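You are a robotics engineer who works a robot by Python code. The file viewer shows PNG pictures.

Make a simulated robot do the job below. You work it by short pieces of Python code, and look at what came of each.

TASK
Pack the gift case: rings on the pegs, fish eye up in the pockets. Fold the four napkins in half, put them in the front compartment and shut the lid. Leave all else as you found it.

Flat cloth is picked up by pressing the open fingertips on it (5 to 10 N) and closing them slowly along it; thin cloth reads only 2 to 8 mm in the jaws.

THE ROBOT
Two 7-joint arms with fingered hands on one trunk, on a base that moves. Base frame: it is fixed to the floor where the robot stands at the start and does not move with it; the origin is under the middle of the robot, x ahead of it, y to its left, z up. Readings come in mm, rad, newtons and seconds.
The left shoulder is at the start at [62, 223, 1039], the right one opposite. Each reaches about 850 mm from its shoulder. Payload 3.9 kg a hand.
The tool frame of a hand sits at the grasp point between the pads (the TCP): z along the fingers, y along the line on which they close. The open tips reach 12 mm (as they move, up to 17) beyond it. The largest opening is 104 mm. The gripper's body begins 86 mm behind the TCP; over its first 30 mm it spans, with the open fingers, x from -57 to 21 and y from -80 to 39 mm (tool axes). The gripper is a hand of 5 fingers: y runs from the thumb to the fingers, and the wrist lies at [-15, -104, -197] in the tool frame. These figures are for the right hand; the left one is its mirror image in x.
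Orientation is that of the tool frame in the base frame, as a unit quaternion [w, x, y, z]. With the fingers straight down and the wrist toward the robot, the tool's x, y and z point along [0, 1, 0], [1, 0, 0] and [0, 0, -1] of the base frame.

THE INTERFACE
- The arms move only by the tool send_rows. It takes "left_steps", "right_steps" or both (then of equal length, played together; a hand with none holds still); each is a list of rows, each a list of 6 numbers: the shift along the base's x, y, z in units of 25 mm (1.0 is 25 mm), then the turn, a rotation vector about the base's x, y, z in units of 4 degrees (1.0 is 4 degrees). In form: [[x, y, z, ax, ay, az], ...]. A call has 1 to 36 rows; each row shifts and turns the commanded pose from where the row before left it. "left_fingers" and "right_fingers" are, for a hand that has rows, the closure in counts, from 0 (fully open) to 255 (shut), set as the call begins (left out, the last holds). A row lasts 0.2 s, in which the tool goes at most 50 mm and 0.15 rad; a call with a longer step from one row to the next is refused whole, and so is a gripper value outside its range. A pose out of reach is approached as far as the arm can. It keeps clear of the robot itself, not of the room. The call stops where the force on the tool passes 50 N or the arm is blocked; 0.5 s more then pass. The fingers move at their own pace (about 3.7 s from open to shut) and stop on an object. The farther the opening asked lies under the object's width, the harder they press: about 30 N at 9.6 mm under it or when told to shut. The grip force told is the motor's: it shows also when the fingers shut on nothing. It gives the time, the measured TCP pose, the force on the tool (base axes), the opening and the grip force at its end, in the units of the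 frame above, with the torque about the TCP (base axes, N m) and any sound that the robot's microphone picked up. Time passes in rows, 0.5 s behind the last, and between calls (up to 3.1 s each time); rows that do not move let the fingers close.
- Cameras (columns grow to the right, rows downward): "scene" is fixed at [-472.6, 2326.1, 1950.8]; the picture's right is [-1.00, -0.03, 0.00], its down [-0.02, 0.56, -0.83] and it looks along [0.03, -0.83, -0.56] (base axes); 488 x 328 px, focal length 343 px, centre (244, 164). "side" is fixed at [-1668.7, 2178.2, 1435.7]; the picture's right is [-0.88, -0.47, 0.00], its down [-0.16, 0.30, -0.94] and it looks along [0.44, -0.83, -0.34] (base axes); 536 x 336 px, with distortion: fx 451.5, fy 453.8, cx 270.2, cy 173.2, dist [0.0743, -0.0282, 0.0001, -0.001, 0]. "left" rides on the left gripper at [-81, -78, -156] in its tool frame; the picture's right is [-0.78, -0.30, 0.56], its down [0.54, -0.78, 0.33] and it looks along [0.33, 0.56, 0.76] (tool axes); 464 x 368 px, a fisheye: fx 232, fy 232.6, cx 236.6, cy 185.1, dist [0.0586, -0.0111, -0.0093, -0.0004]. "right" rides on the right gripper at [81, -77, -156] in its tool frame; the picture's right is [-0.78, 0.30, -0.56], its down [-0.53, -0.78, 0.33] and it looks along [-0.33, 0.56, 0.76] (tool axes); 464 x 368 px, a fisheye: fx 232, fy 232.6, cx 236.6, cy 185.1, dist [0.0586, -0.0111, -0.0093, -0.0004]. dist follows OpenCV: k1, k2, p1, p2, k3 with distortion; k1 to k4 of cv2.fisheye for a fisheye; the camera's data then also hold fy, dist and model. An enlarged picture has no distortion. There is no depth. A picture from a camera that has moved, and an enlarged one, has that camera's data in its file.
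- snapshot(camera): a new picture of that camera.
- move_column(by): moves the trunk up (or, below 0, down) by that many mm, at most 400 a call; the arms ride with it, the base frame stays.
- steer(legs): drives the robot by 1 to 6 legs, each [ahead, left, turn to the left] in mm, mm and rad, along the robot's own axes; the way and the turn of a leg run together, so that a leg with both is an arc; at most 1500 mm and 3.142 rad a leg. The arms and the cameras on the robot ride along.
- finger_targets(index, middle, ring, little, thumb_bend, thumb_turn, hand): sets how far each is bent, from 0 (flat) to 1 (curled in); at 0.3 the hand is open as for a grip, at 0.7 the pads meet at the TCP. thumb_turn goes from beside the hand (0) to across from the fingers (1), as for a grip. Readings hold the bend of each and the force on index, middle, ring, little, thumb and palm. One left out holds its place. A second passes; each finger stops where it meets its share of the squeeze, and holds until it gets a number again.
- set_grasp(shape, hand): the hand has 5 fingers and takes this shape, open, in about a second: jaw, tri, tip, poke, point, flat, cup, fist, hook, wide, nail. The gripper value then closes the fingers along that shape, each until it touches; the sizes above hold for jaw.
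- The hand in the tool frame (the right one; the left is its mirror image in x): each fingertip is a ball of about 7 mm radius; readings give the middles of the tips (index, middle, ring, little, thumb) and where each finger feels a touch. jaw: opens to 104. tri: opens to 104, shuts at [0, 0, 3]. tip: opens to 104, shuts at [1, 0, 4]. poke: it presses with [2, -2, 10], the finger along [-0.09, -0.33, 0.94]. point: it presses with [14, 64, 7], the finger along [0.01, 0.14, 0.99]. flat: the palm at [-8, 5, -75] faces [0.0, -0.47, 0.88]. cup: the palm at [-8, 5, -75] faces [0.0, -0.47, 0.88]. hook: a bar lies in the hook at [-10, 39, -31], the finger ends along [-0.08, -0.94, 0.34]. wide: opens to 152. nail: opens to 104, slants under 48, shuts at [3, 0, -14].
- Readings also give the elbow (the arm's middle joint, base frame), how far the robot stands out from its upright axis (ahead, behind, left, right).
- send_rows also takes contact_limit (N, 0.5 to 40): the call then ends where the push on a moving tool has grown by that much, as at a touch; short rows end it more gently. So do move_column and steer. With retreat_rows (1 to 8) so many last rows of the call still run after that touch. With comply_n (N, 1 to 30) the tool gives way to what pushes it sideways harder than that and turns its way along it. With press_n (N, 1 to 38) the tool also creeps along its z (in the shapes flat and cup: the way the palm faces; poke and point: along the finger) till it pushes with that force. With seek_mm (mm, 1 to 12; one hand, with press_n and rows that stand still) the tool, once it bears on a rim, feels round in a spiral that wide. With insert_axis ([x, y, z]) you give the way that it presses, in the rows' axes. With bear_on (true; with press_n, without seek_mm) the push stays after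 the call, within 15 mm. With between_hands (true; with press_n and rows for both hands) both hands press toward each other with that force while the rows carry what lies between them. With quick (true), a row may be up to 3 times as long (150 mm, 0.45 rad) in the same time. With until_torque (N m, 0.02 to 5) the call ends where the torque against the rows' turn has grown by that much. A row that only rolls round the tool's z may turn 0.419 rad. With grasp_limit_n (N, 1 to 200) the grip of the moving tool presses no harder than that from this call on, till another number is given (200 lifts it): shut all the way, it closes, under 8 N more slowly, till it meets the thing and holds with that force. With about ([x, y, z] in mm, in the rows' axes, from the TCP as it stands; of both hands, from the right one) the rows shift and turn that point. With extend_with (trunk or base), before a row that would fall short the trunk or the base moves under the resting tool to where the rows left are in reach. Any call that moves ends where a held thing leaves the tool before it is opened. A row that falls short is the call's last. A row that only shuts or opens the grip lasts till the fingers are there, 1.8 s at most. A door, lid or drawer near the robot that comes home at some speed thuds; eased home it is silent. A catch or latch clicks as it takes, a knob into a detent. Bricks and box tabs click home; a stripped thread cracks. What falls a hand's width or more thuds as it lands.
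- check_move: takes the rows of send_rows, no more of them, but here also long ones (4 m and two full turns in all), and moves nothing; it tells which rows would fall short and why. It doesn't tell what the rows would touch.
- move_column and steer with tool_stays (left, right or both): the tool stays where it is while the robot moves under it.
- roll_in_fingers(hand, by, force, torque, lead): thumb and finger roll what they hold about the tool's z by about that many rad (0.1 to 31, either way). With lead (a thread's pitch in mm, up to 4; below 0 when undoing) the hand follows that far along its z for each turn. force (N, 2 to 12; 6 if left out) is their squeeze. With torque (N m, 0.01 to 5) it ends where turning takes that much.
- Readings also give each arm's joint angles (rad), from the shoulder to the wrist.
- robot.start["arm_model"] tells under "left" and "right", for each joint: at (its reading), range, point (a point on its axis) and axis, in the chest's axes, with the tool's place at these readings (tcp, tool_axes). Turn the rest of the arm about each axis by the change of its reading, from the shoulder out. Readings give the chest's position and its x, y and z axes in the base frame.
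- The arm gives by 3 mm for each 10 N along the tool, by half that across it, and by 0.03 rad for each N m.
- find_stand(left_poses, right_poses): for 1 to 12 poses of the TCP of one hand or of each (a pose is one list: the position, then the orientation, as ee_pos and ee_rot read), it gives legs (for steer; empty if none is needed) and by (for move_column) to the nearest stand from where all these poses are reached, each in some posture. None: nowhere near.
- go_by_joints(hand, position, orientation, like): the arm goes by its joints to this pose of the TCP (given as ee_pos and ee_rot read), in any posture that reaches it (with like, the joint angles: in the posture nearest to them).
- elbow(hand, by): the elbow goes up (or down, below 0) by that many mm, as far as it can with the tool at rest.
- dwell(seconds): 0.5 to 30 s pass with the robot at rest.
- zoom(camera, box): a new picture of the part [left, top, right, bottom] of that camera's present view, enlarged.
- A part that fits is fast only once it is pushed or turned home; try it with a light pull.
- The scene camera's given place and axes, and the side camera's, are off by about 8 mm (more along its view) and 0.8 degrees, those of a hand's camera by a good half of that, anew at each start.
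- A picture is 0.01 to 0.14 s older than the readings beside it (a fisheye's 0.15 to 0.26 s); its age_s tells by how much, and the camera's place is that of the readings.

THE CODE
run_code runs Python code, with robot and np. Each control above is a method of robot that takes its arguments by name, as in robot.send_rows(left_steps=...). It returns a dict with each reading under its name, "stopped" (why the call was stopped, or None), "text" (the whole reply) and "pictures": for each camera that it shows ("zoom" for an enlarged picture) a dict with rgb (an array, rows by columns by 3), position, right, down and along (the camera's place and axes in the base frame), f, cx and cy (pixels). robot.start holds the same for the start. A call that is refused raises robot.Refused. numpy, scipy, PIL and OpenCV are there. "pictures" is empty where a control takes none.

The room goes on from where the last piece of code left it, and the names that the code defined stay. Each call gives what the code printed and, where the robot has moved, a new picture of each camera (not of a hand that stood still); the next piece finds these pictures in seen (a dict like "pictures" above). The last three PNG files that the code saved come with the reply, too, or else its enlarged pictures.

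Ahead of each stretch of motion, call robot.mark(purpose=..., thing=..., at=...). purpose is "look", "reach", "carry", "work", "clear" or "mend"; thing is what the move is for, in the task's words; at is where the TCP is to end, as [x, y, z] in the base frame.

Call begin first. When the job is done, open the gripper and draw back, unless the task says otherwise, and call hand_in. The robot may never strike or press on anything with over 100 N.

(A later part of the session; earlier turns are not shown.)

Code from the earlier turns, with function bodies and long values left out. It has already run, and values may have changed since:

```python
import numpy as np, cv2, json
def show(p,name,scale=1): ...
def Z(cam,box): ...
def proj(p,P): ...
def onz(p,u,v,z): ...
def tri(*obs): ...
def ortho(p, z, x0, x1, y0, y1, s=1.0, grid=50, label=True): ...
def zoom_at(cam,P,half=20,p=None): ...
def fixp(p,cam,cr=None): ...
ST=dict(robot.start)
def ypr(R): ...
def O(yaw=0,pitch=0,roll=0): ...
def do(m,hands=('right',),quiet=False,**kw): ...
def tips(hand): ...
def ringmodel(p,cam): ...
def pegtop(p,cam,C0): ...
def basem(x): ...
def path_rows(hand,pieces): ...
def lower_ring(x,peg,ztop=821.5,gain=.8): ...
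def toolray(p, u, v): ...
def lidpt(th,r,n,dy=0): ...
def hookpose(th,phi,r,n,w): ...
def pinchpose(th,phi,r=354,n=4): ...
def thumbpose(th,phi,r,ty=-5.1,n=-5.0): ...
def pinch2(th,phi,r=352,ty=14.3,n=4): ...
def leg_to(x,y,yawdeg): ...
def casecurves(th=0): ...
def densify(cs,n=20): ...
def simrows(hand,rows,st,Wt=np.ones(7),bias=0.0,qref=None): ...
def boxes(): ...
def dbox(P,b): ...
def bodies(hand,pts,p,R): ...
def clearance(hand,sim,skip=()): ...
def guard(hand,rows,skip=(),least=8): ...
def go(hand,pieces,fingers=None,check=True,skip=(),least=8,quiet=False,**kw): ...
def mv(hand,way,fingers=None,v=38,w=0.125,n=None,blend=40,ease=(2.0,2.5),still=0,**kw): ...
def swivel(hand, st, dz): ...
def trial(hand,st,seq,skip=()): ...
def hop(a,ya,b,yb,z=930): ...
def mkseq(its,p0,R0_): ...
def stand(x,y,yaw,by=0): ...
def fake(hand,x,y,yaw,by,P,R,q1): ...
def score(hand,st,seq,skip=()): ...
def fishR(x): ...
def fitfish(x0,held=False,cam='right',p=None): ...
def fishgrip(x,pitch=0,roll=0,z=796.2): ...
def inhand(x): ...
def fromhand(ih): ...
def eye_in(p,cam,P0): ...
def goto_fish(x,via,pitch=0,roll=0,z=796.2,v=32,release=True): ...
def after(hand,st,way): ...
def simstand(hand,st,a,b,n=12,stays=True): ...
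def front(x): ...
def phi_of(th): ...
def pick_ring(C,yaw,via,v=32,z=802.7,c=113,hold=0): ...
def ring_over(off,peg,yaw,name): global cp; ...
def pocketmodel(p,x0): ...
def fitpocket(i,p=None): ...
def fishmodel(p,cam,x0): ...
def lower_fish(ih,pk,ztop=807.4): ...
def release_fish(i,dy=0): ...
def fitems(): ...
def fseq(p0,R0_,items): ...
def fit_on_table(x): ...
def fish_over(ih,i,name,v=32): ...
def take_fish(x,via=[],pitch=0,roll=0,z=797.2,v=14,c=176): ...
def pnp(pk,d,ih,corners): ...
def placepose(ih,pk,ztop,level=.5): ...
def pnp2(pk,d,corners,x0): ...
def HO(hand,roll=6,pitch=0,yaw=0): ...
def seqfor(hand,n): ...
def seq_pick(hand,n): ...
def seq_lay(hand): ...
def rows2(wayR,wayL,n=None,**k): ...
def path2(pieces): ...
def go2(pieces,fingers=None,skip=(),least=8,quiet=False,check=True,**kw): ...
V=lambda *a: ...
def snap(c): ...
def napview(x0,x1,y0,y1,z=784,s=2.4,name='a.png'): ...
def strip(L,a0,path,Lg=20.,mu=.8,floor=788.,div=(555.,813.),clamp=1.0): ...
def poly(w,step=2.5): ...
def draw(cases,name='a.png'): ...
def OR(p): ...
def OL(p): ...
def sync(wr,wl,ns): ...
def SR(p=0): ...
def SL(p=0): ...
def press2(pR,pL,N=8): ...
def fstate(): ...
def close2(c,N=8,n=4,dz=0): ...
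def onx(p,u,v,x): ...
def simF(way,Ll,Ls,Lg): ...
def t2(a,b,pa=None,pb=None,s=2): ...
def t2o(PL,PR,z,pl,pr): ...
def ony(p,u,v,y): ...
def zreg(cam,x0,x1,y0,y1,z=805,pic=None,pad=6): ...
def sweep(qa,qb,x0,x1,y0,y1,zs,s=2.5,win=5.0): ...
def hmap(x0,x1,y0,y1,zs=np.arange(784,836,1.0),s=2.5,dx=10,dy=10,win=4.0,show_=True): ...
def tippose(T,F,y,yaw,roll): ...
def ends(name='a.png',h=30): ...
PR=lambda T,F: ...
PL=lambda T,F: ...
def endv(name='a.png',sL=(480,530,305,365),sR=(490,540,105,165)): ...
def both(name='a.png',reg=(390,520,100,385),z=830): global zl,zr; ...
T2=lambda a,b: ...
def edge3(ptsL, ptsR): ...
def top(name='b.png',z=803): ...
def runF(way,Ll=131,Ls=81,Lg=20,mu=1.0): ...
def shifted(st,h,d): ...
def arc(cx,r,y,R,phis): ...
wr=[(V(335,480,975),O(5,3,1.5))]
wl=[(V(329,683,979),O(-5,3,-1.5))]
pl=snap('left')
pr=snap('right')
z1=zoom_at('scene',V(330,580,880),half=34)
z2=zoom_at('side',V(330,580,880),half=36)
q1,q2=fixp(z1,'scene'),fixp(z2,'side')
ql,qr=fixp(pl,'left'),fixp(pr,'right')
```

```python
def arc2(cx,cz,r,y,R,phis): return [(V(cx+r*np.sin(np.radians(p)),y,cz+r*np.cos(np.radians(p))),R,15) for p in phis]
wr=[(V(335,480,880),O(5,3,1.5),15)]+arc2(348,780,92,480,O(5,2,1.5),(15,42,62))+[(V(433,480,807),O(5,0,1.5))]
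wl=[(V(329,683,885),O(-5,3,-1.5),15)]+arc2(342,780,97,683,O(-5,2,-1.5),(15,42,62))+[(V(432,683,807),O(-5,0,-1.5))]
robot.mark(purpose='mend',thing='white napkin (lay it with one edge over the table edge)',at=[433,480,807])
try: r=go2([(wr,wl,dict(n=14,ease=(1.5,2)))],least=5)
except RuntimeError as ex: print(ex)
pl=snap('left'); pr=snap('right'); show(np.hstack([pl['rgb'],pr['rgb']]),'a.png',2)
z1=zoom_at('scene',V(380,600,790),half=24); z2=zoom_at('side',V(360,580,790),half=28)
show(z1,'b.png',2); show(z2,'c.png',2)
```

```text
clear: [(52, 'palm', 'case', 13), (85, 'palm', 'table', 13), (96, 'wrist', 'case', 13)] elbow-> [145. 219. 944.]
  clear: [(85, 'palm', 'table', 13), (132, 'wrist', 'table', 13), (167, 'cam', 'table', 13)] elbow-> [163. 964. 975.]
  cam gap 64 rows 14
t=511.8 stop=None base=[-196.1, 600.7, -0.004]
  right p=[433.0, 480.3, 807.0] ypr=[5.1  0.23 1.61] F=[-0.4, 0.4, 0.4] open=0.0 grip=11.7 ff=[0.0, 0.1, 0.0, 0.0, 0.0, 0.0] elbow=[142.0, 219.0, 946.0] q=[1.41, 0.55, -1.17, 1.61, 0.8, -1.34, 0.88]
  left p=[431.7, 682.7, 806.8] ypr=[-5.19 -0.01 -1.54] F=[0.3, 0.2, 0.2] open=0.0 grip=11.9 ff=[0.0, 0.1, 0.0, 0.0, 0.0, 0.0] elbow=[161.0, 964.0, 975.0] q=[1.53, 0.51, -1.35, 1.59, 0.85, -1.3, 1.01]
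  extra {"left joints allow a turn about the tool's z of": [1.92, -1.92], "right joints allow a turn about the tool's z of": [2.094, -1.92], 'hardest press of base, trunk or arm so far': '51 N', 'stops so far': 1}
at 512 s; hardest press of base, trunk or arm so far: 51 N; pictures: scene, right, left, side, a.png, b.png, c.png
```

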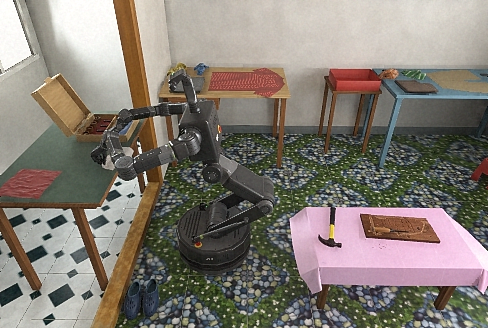

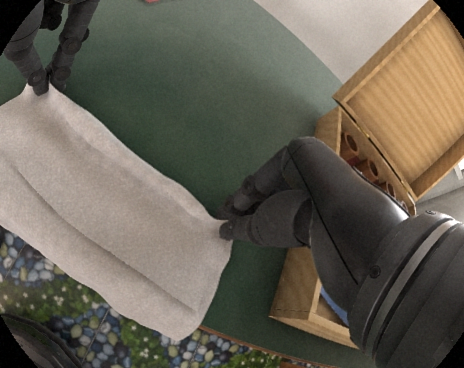

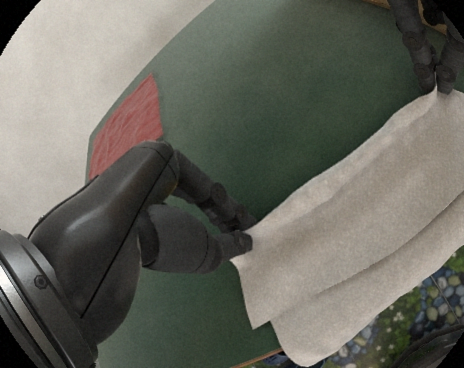

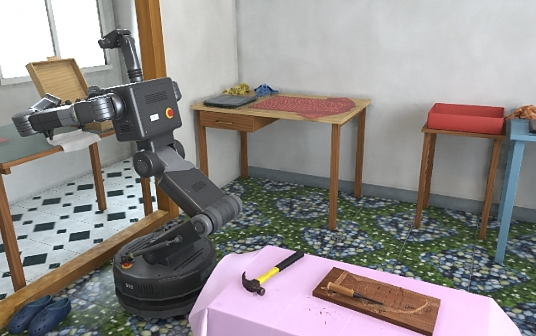

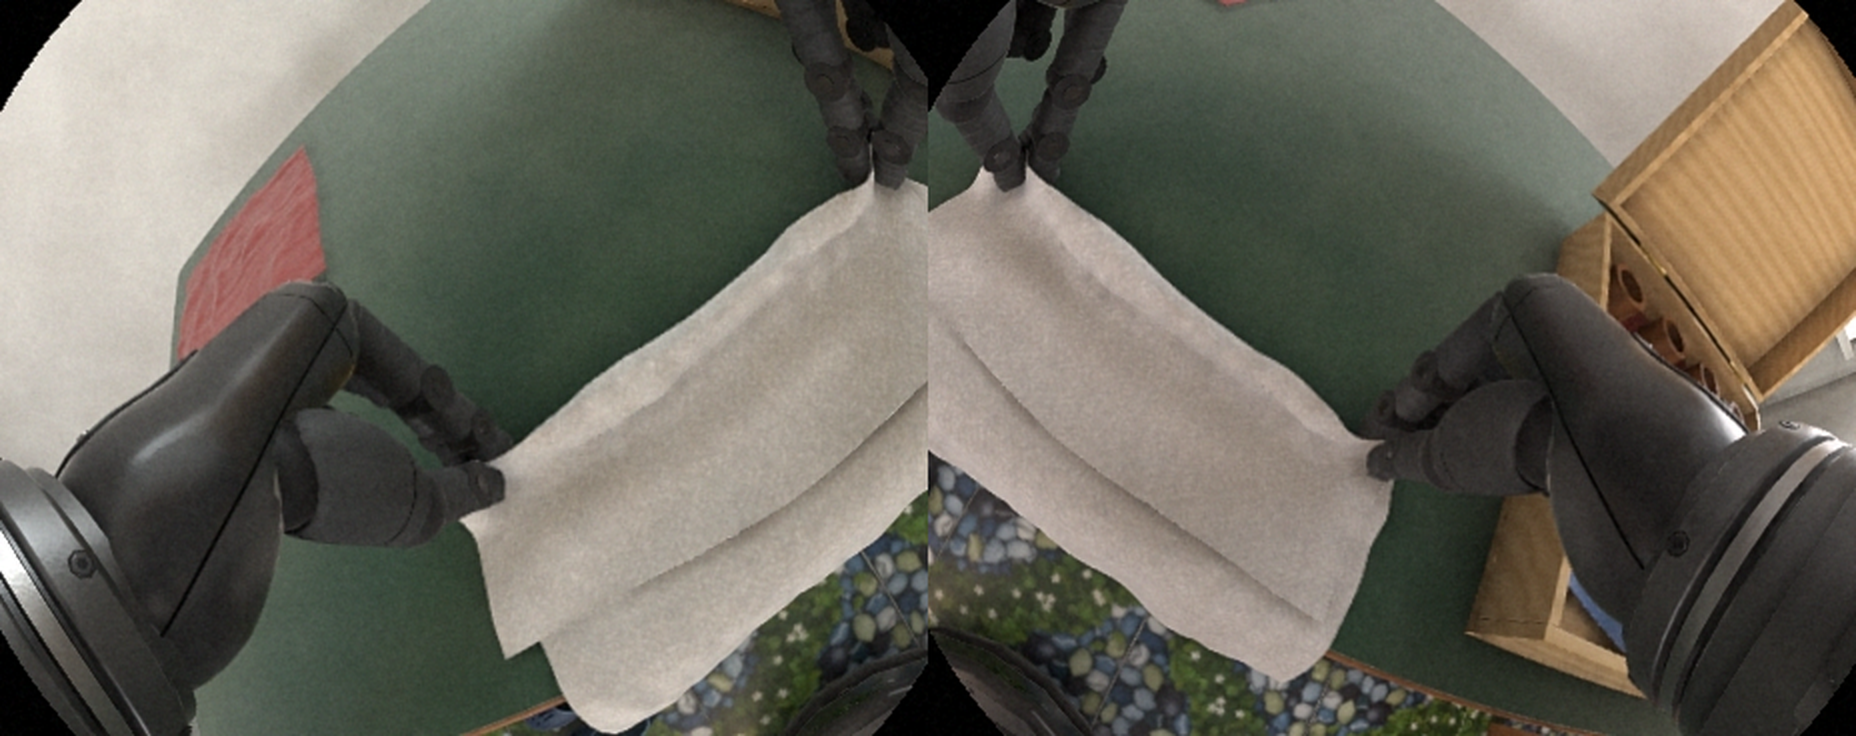

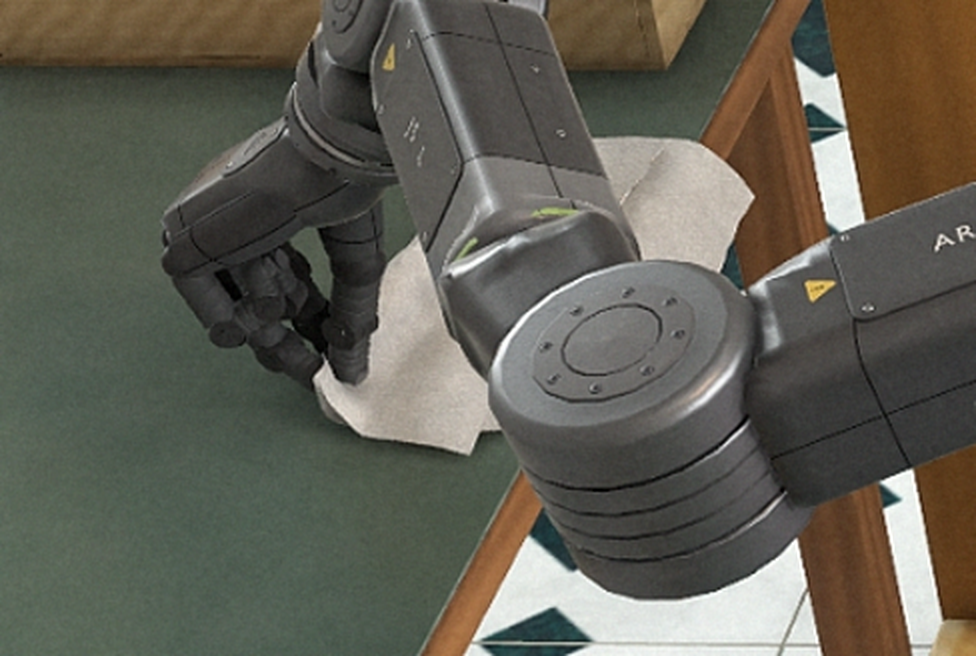

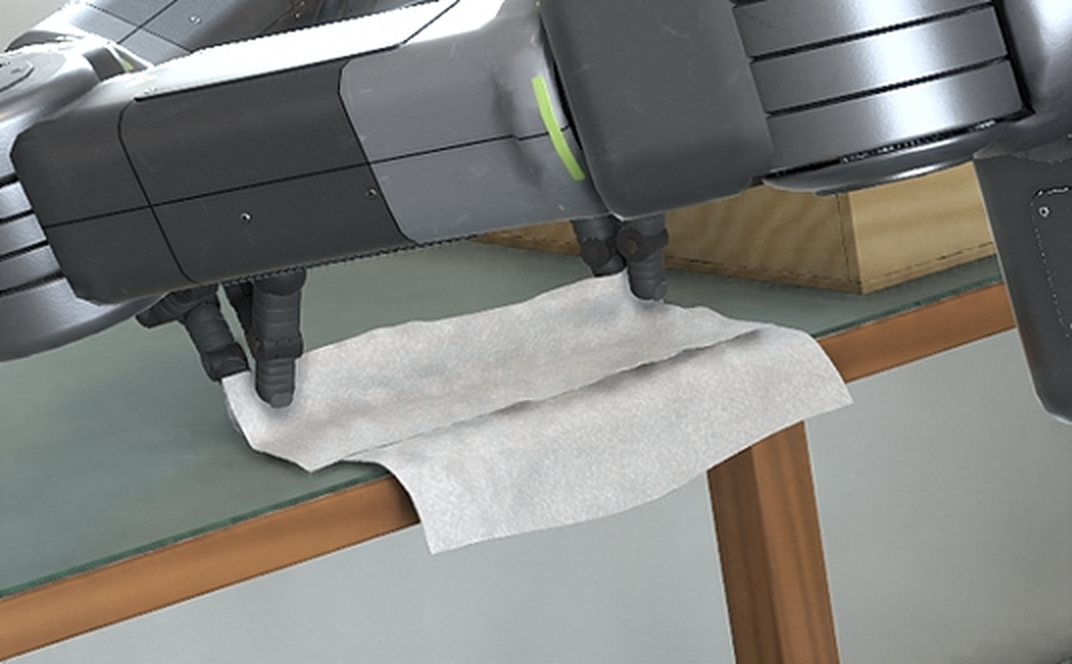

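```python
q1,q2=fixp(z1,'scene'),fixp(z2,'side'); ql,qr=fixp(pl,'left'),fixp(pr,'right')
print('far-right',tri((q1,755/2,196/2),(q2,852/2,403/2)), tri((q2,852/2,403/2),(qr,(1290-928)/2,682/2)))
print('far-left',tri((ql,615/2,733/2),(q2,431/2,554/2)))
print('near-left',tri((ql,506/2,659/2),(q2,311/2,472/2)),tri((q1,470/2,456/2),(q2,311/2,472/2)))
for y in (695,705): print([ony(q2,u/2,v/2,y).round() for u,v in((345,461),(385,462),(410,495),(431,554))])
for y in (455,465): print([ony(q2,u/2,v/2,y).round() for u,v in((775,325),(810,334),(838,368),(852,403))],[ony(q1,u/2,v/2,y).round() for u,v in((665,139),(700,143),(735,170),(755,196))])
```

```text
far-right (array([324.16, 459.95, 749.96]), [0.3, 0.3]) (array([328.32, 454.6 , 748.65]), [1.6, 1.6])
far-left (array([313.19, 704.34, 746.01]), [0.6, 0.6])
near-left (array([364.23, 718.59, 780.16]), [0.1, 0.1]) (array([363.24, 719.79, 780.18]), [0.5, 0.5])
[array([373., 695., 778.]), array([347., 695., 781.]), array([334., 695., 767.]), array([327., 695., 742.])]
[array([359., 705., 782.]), array([333., 705., 785.]), array([320., 705., 772.]), array([313., 705., 746.])]
[array([375., 455., 781.]), array([352., 455., 779.]), array([336., 455., 764.]), array([330., 455., 748.])] [array([364., 455., 778.]), array([348., 455., 776.]), array([333., 455., 762.]), array([326., 455., 747.])]
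[array([363., 465., 784.]), array([340., 465., 783.]), array([325., 465., 768.]), array([319., 465., 752.])] [array([360., 465., 784.]), array([343., 465., 783.]), array([329., 465., 768.]), array([322., 465., 753.])]
at 512 s; hardest press of base, trunk or arm so far: 51 N; pictures: none, as the robot has not moved
```

```python
try: r=go2([([(V(444,480,804),O(5,0,1.5))],[(V(448,683,804),O(-5,0,-1.5))],dict(n=3,ease=(.5,1)))],least=5,quiet=True)
except RuntimeError as ex: print(ex)
robot.mark(purpose='clear',thing='white napkin',at=[440,478,850])
try: r=go2([([(V(448,480,806),O(5,0,1.5))],[(V(452,683,806),O(-5,0,-1.5))],dict(n=3,ease=(0,0))),
            ([(V(440,478,850),O(6,10,1.5))],[(V(442,685,850),O(-6,10,-1.5))],dict(n=4,ease=(1,1)))],fingers=170,least=5)
except RuntimeError as ex: print(ex)
pl=snap('left'); pr=snap('right'); show(np.hstack([pl['rgb'],pr['rgb']]),'a.png',2)
z1=zoom_at('scene',V(380,600,790),half=24); z2=zoom_at('side',V(360,580,790),half=28)
show(z1,'b.png',2); show(z2,'c.png',2)
```

```text
clear: [(49, 'palm', 'case', 2), (82, 'palm', 'table', 2), (93, 'wrist', 'case', 2)] elbow-> [148. 225. 944.]
  clear: [(82, 'palm', 'table', 2), (129, 'wrist', 'table', 2), (164, 'cam', 'table', 2)] elbow-> [167. 955. 974.]
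  cam gap 64 rows 3
  clear: [(50, 'palm', 'case', 0), (83, 'palm', 'table', 0), (93, 'wrist', 'case', 0)] elbow-> [138. 203. 951.]
  clear: [(83, 'palm', 'table', 0), (130, 'wrist', 'table', 0), (165, 'cam', 'table', 0)] elbow-> [157. 979. 983.]
  cam gap 64 rows 7
t=514.9 stop=None base=[-196.1, 600.7, -0.004]
  right p=[440.4, 477.2, 850.0] ypr=[5.64 9.91 1.55] F=[-0.3, 0.1, 0.4] open=36.5 grip=0.0 ff=[0.0, 0.0, 0.0, 0.0, 0.1, 0.0] elbow=[135.0, 204.0, 951.0] q=[1.42, 0.6, -1.13, 1.73, 0.69, -1.31, 0.93]
  left p=[441.7, 685.2, 850.0] ypr=[-6.3   9.99 -1.4 ] F=[0.7, 0.3, 0.2] open=35.0 grip=0.1 ff=[0.0, 0.0, 0.1, 0.0, 0.0, 0.0] elbow=[154.0, 980.0, 985.0] q=[1.56, 0.56, -1.33, 1.7, 0.73, -1.26, 1.07]
  extra {"left joints allow a turn about the tool's z of": [2.269, -2.269], "right joints allow a turn about the tool's z of": [2.443, -2.269], 'hardest press of base, trunk or arm so far': '51 N', 'stops so far': 1}
at 515 s; hardest press of base, trunk or arm so far: 51 N; pictures: scene, right, left, side, a.png, b.png, c.png
```

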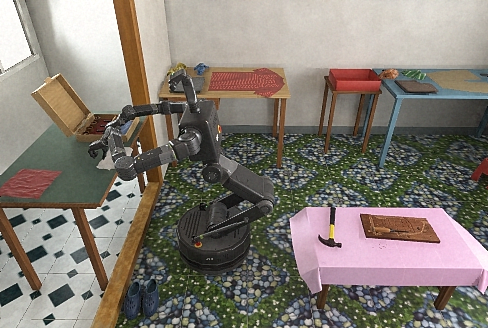

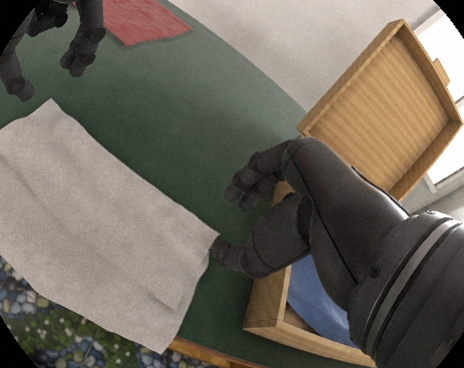

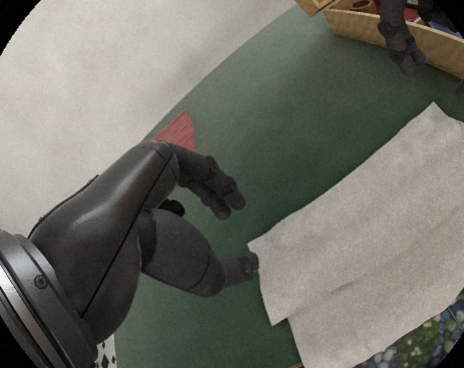

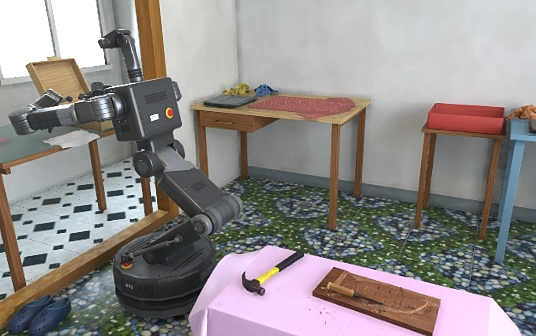

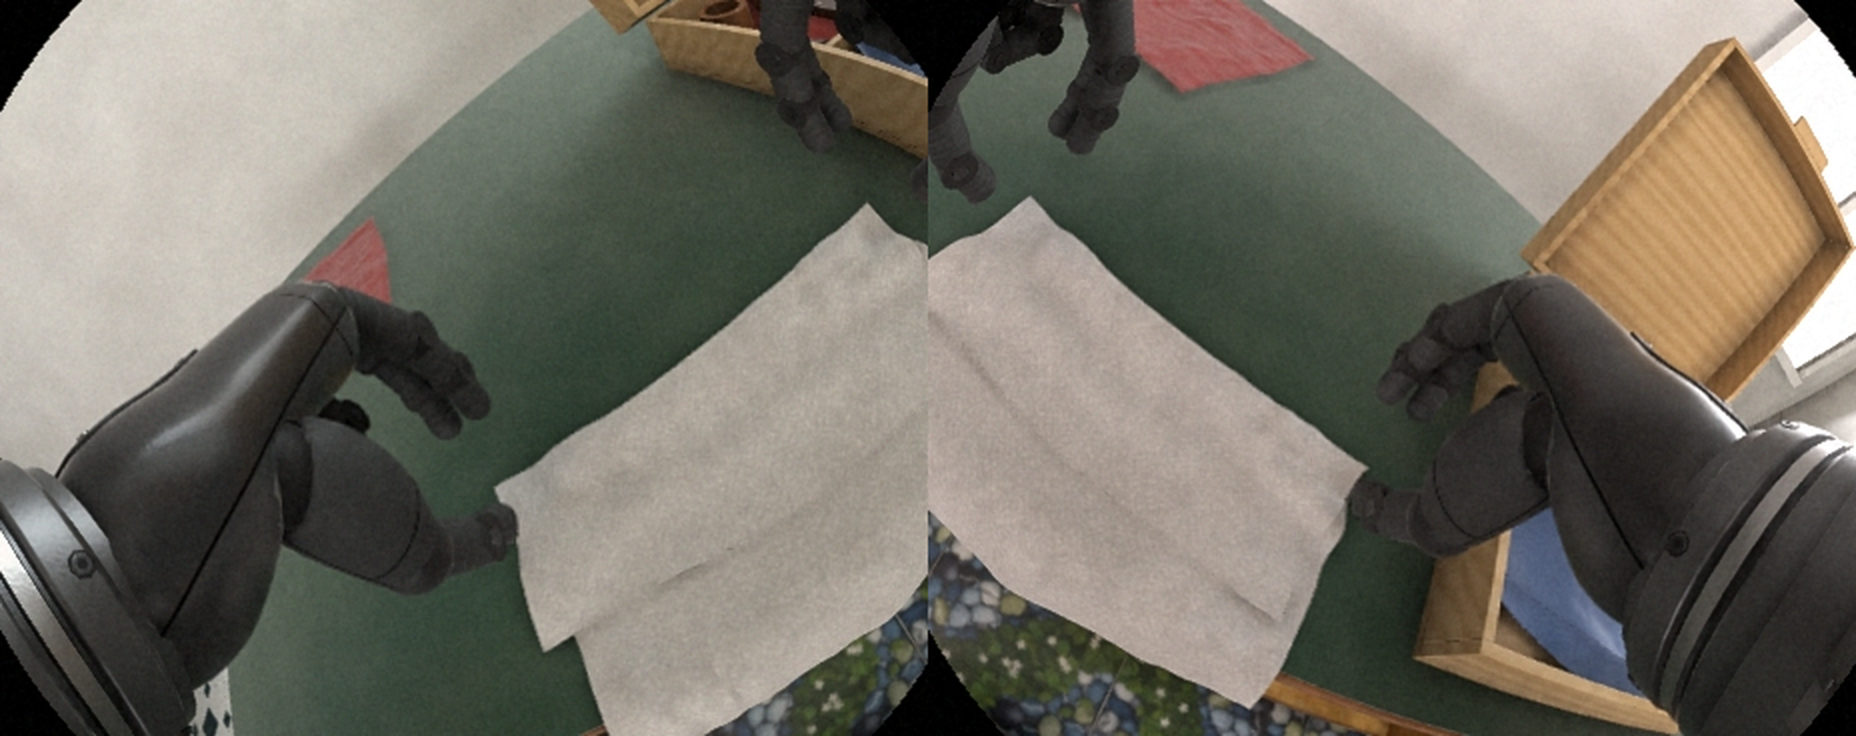

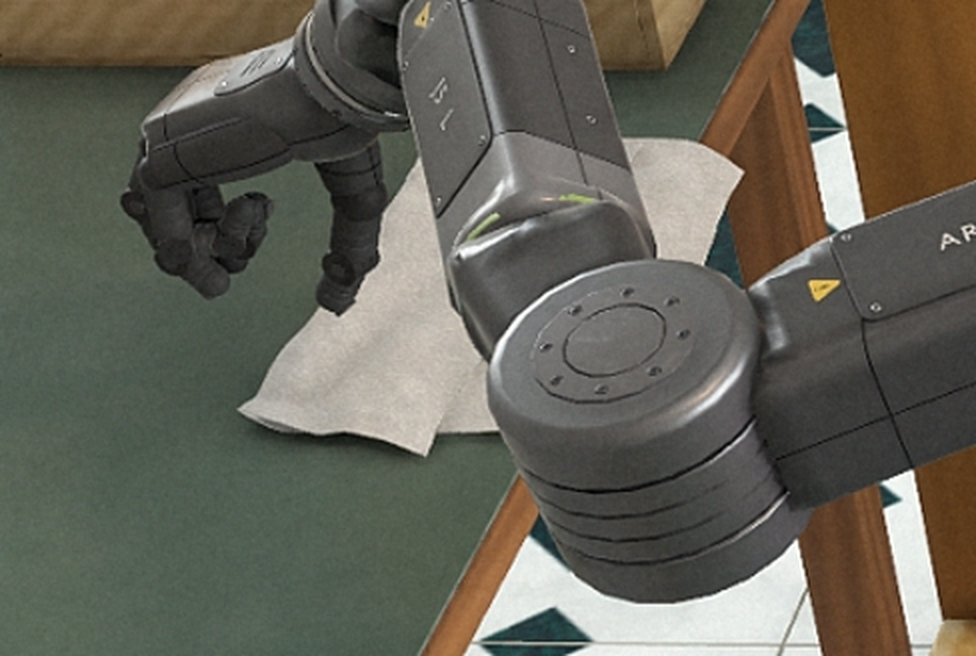

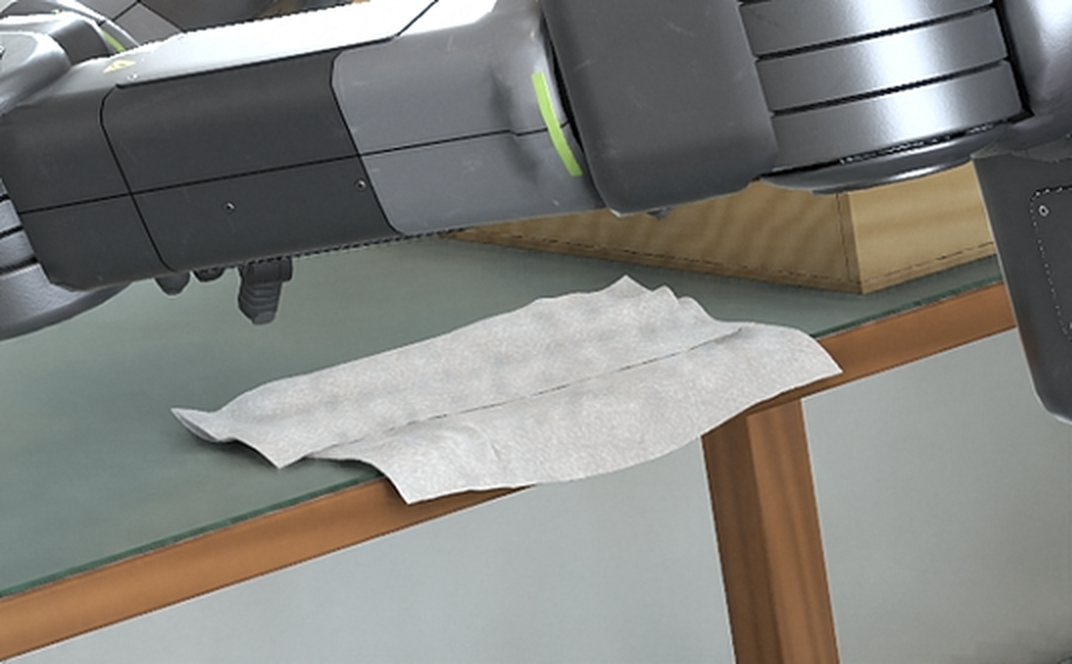

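```python
q1,q2=fixp(z1,'scene'),fixp(z2,'side'); ql,qr=fixp(pl,'left'),fixp(pr,'right')
print('right',tri((q1,744/2,173/2),(q2,843/2,372/2)), tri((q2,843/2,372/2),(qr,(1253-928)/2,710/2)))
for y in (695,700,705): print('left',ony(q2,408/2,505/2,y).round())
for x in (316,322): print([onx(q2,u/2,v/2,x).round() for u,v in((408,505),(460,495),(540,486),(650,461),(740,413),(800,385),(843,372))])
for pit in (70,80):
  for h,y,s,c in(('right',484,1,348),('left',680,-1,342)):
    Oh=lambda p,yw=5: O(s*yw,p,s*1.5)
    seq=[('back',[(V(350,y,850),Oh(40,8))]),('front',[(V(c-60,y,790),Oh(pit,10))]),('in',[(V(c-18,y,775),Oh(pit,10))]),
         ('lift',[(V(345,y,860),Oh(65,8)),(V(400,y,980),Oh(45,7)),(V(410,y,1090),Oh(35))])]
    print(h,pit); trial(h,ST,seq)
```

```text
right (array([326.31, 461.29, 764.51]), [0.4, 0.4]) (array([327.64, 458.69, 764.42]), [0.9, 0.9])
left [336. 695. 763.]
left [330. 700. 765.]
left [323. 705. 767.]
[array([316., 710., 769.]), array([316., 684., 767.]), array([316., 643., 760.]), array([316., 584., 755.]), array([316., 531., 764.]), array([316., 495., 768.]), array([316., 470., 768.])]
[array([322., 706., 767.]), array([322., 679., 765.]), array([322., 638., 758.]), array([322., 579., 753.]), array([322., 526., 762.]), array([322., 490., 766.]), array([322., 465., 766.])]
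right 70
  back    err  0 [1.08, 0.82, -1.21, 2.28, -0.14, -1.23, 1.33] [ 60. 148. 892.] [(87, 'palm', 'case', 3), (122, 'palm', 'table', 5)]
  front   err  0 [0.63, 0.83, -1.35, 2.11, -1.37, -1.16, 1.91] [-25. 147. 825.] [(99, 'palm', 'case', 0), (103, 'palm', 'table', 3)]
  in      err  0 [0.69, 0.78, -1.33, 1.96, -1.35, -1.1, 1.99] [ -7. 160. 821.] [(65, 'palm', 'table', 3), (100, 'palm', 'case', 3)]
  lift    err  0 [1.68, 0.6, -0.93, 1.97, 0.6, -1.51, 0.96] [ 150.  202. 1025.] [(68, 'palm', 'table', 0), (96, 'palm', 'case', 1)]
left 70
  back    err  0 [1.3, 0.75, -1.46, 2.25, -0.14, -1.34, 1.48] [ 103. 1028.  926.] [(120, 'palm', 'table', 6), (142, 'wrist', 'table', 3)]
  front   err  0 [0.92, 0.74, -1.71, 2.1, -1.27, -1.41, 1.88] [  42. 1028.  845.] [(99, 'palm', 'table', 3), (145, 'wrist', 'table', 1)]
  in      err  0 [0.96, 0.7, -1.68, 1.96, -1.23, -1.35, 1.97] [  55. 1018.  847.] [(62, 'palm', 'table', 3), (128, 'wrist', 'table', 3)]
  lift    err  0 [1.83, 0.59, -1.13, 1.95, 0.63, -1.48, 1.12] [ 156.  987. 1065.] [(64, 'palm', 'table', 0), (122, 'wrist', 'table', 2)]
right 80
  back    err  0 [1.08, 0.82, -1.21, 2.28, -0.14, -1.23, 1.33] [ 60. 148. 892.] [(87, 'palm', 'case', 3), (122, 'palm', 'table', 5)]
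  front   err  0 [0.61, 0.78, -1.36, 1.97, -1.62, -1.23, 2.07] [-25. 159. 812.] [(99, 'palm', 'case', 0), (102, 'palm', 'table', 3)]
  in      err  0 [0.67, 0.72, -1.34, 1.82, -1.6, -1.19, 2.16] [ -6. 174. 809.] [(67, 'palm', 'table', 3), (105, 'palm', 'case', 3)]
  lift    err  0 [1.66, 0.59, -0.91, 1.97, 0.59, -1.52, 0.95] [ 151.  205. 1020.] [(68, 'palm', 'table', 0), (99, 'palm', 'case', 1)]
left 80
  back    err  0 [1.3, 0.75, -1.46, 2.25, -0.14, -1.34, 1.48] [ 103. 1028.  926.] [(120, 'palm', 'table', 6), (142, 'wrist', 'table', 3)]
  front   err  0 [0.88, 0.7, -1.72, 1.96, -1.48, -1.48, 1.99] [  41. 1016.  833.] [(98, 'palm', 'table', 3), (143, 'wrist', 'table', 2)]
  in      err  0 [0.92, 0.65, -1.69, 1.81, -1.44, -1.43, 2.09] [  55. 1004.  833.] [(64, 'palm', 'table', 3), (123, 'wrist', 'table', 3)]
  lift    err  0 [1.81, 0.58, -1.12, 1.95, 0.63, -1.49, 1.11] [ 157.  985. 1062.] [(64, 'palm', 'table', 0), (119, 'wrist', 'table', 2)]
at 515 s; hardest press of base, trunk or arm so far: 51 N; pictures: none, as the robot has not moved
```

```python
robot.mark(purpose='reach',thing='white napkin (its free edge)',at=[332,484,775])
def edgeway(y,s,c):
    Oh=lambda p,yw: O(s*yw,p,s*1.5)
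    return [(V(c+5,y,850),Oh(40,8),35),(V(c-52,y,800),Oh(73,10),20),(V(c-46,y,775),Oh(80,10),12)],[(V(c-16.5,y,775),Oh(80,10))]
a1,a2=edgeway(484,1,348); b1,b2=edgeway(682,-1,342)
r=go2([(a1,b1,dict(v=30,w=0.125,ease=(1.5,0))),(a2,b2,dict(n=4,ease=(0,2.5)))],least=5)
print(tips('right')[[0,1,4]],tips('left')[[0,1,4]])
pl=snap('left'); pr=snap('right'); show(np.hstack([pl['rgb'],pr['rgb']]),'a.png',2)
def own(name='b.png',h=55):
    ims=[]
    for cam in('left','right'):
        P=tips(cam)[[0,1,4]].mean(0); p=fixp(snap(cam),cam); u,v=proj(p,P); ims.append(Z(cam,[int(u-h),int(v-h),int(u+h),int(v+h)]))
    show(np.hstack([i['rgb'] for i in ims]),name,2); return ims
o=own()
z2=zoom_at('side',V(340,580,780),half=28); show(z2,'c.png',2)
```

```text
clear: [(65, 'palm', 'table', 14), (86, 'palm', 'case', 2), (122, 'wrist', 'case', 0)] elbow-> [ -7. 175. 807.]
  clear: [(62, 'palm', 'table', 14), (121, 'wrist', 'table', 14), (169, 'fore', 'table', 14)] elbow-> [  54. 1006.  833.]
  cam gap 78 rows 15
t=518.1 stop=None base=[-196.2, 600.7, -0.004]
  right p=[330.8, 484.1, 775.4] ypr=[ 9.21 79.94  2.02] F=[-0.5, -0.6, -0.9] open=36.5 grip=0.1 ff=[0.0, 0.0, 0.1, 0.0, 0.1, 0.1] elbow=[-4.0, 174.0, 812.0] q=[0.69, 0.72, -1.37, 1.82, -1.58, -1.2, 2.16]
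  left p=[325.5, 681.9, 774.9] ypr=[-8.78 80.29 -2.68] F=[0.7, 0.8, -0.1] open=35.0 grip=0.1 ff=[0.0, 0.1, 0.0, 0.0, 0.1, 0.0] elbow=[55.0, 1005.0, 835.0] q=[0.93, 0.65, -1.7, 1.8, -1.44, -1.44, 2.1]
  extra {"left joints allow a turn about the tool's z of": [4.712, -2.618], "right joints allow a turn about the tool's z of": [2.967, -4.712], 'hardest press of base, trunk or arm so far': '51 N', 'stops so far': 1}
[[336.61 494.49 798.36]
 [341.16 477.03 799.18]
 [328.59 484.34 748.56]] [[331.86 672.54 798.54]
 [335.07 688.61 796.99]
 [324.56 682.1  750.31]]
at 518 s; hardest press of base, trunk or arm so far: 51 N; pictures: scene, right, left, side, a.png, b.png, c.png
```

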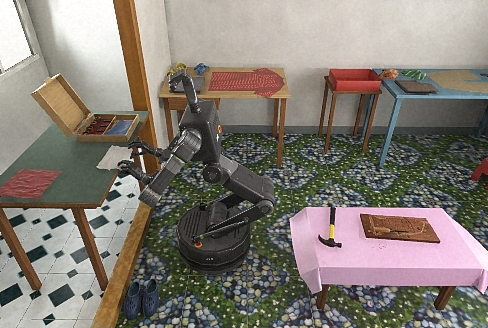

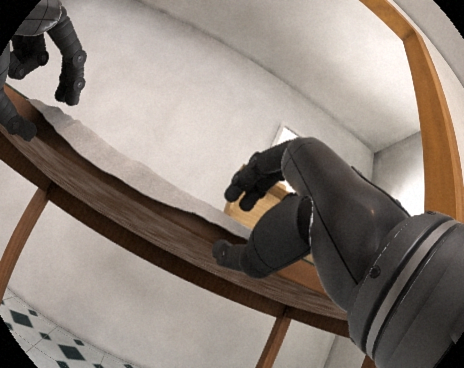

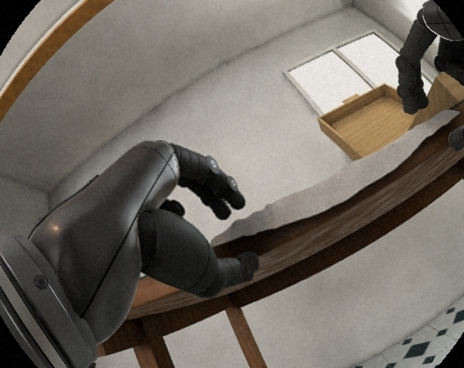

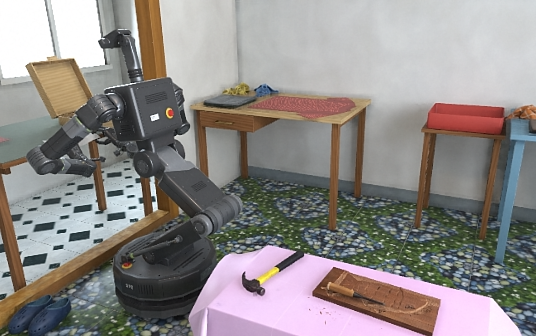

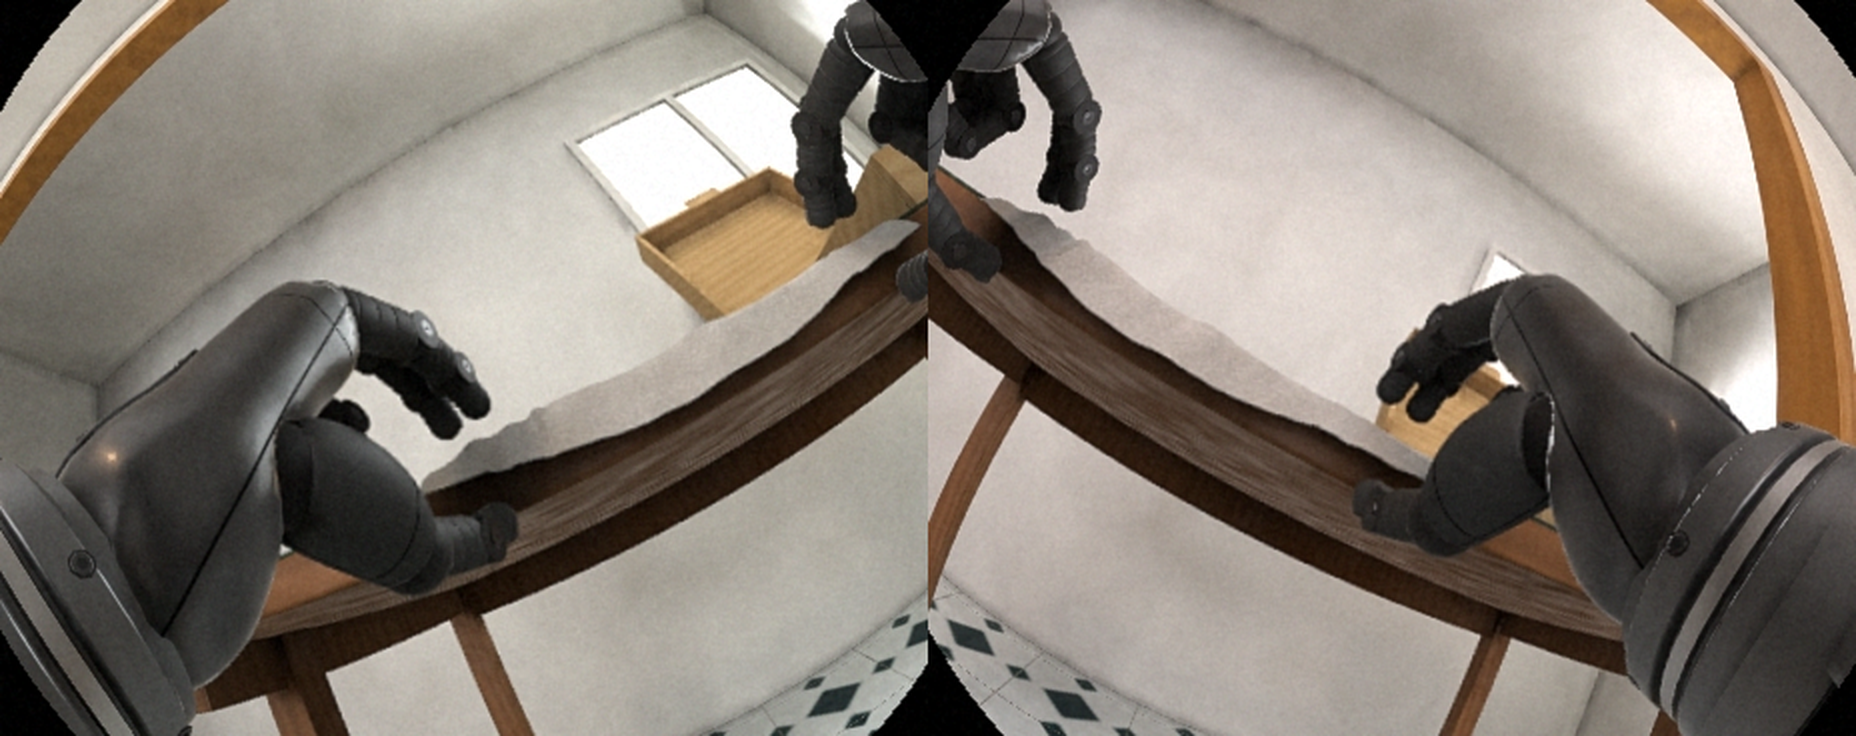

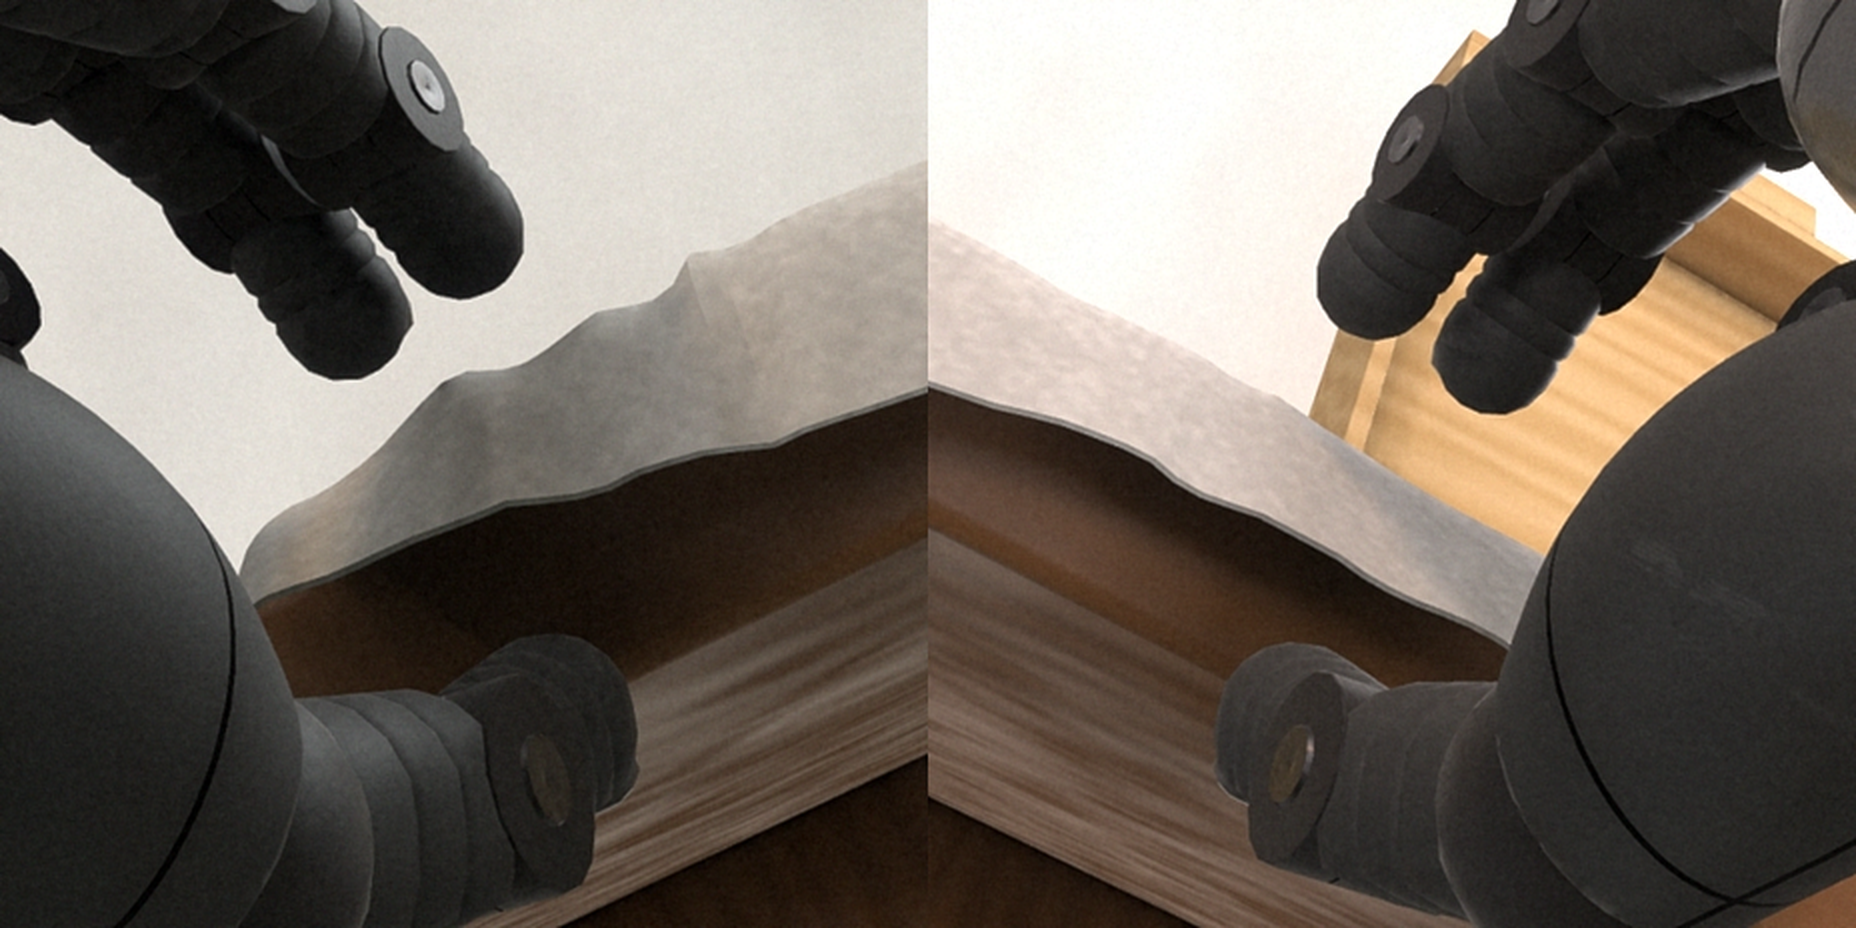

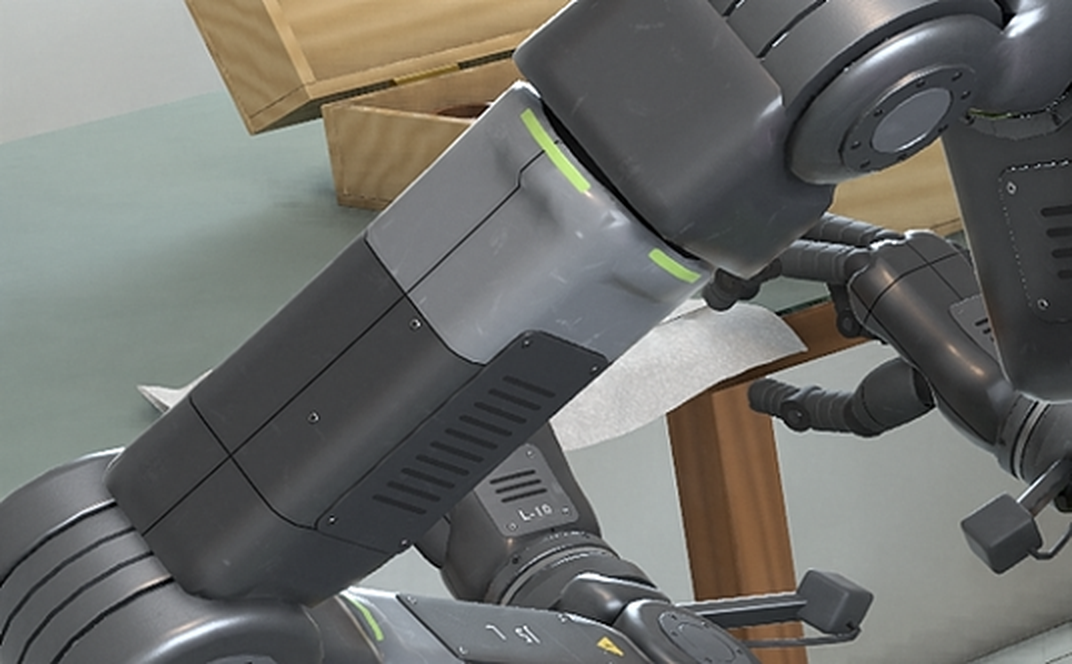

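```python
robot.mark(purpose='reach',thing='white napkin (grip its free edge)',at=[333,484,783])
pcs=[([(V(334,484,779),O(10,80,1.5))],[(V(328,682,779),O(-10,80,-1.5))],dict(n=2,ease=(0,0))),
     ([(V(332.5,484,784),O(10,80,1.5))],[(V(326.5,682,784),O(-10,80,-1.5))],dict(n=3,ease=(0,1))),('hold',4)]
try: r=go2(pcs,fingers=255,least=5)
except RuntimeError as ex: print(ex)
fstate(); o=own('a.png')
z1=zoom_at('scene',V(360,600,790),half=24); show(z1,'b.png',2)
```

```text
clear: [(64, 'palm', 'table', 1), (101, 'palm', 'case', 1), (122, 'wrist', 'table', 1)] elbow-> [ -1. 171. 814.]
  clear: [(61, 'palm', 'table', 1), (119, 'wrist', 'table', 1), (167, 'fore', 'table', 1)] elbow-> [  57. 1007.  839.]
  cam gap 106 rows 9
t=520.4 stop=None base=[-196.2, 600.7, -0.004]
  right p=[332.3, 484.2, 783.5] ypr=[12.54 79.66 -0.84] F=[-0.5, 0.9, 0.0] open=0.0 grip=12.1 ff=[0.0, 0.1, 0.0, 0.0, 0.1, 0.0] elbow=[-3.0, 171.0, 816.0] q=[0.7, 0.74, -1.36, 1.84, -1.57, -1.18, 2.14]
  left p=[325.3, 681.8, 784.0] ypr=[-8.8  80.18 -2.78] F=[-1.7, -0.6, 0.0] open=0.0 grip=12.2 ff=[0.0, 0.0, 0.0, 0.0, 2.0, 0.0] elbow=[55.0, 1008.0, 838.0] q=[0.94, 0.66, -1.69, 1.83, -1.42, -1.43, 2.08]
  extra {'left_mean force': [-1.03, 0.15, 0.16], 'left_touch': [None, None, None, None, [7.3, -11.5, 12.0]], 'right_mean force': [-0.55, -0.2, -0.61], "left joints allow a turn about the tool's z of": [4.712, -2.618], "right joints allow a turn about the tool's z of": [2.967, -1.396], 'hardest press of base, trunk or arm so far': '51 N', 'stops so far': 1}
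  right p [332.3, 484.2, 783.5] F [-0.5, 0.9, 0.0] meanF [-0.55, -0.2, -0.61] open 0.0 grip 12.1 tips [[9.3, 1.0, 3.3], [-8.5, -0.1, 5.2], [-0.7, -9.3, 3.8]]
  left p [325.3, 681.8, 784.0] F [-1.7, -0.6, 0.0] meanF [-1.03, 0.15, 0.16] open 0.0 grip 12.2 tips [[-8.4, 2.4, 4.1], [8.2, 1.9, 4.4], [1.4, -8.1, 4.6]]
at 521 s; hardest press of base, trunk or arm so far: 51 N; pictures: scene, right, left, side, a.png, b.png
```

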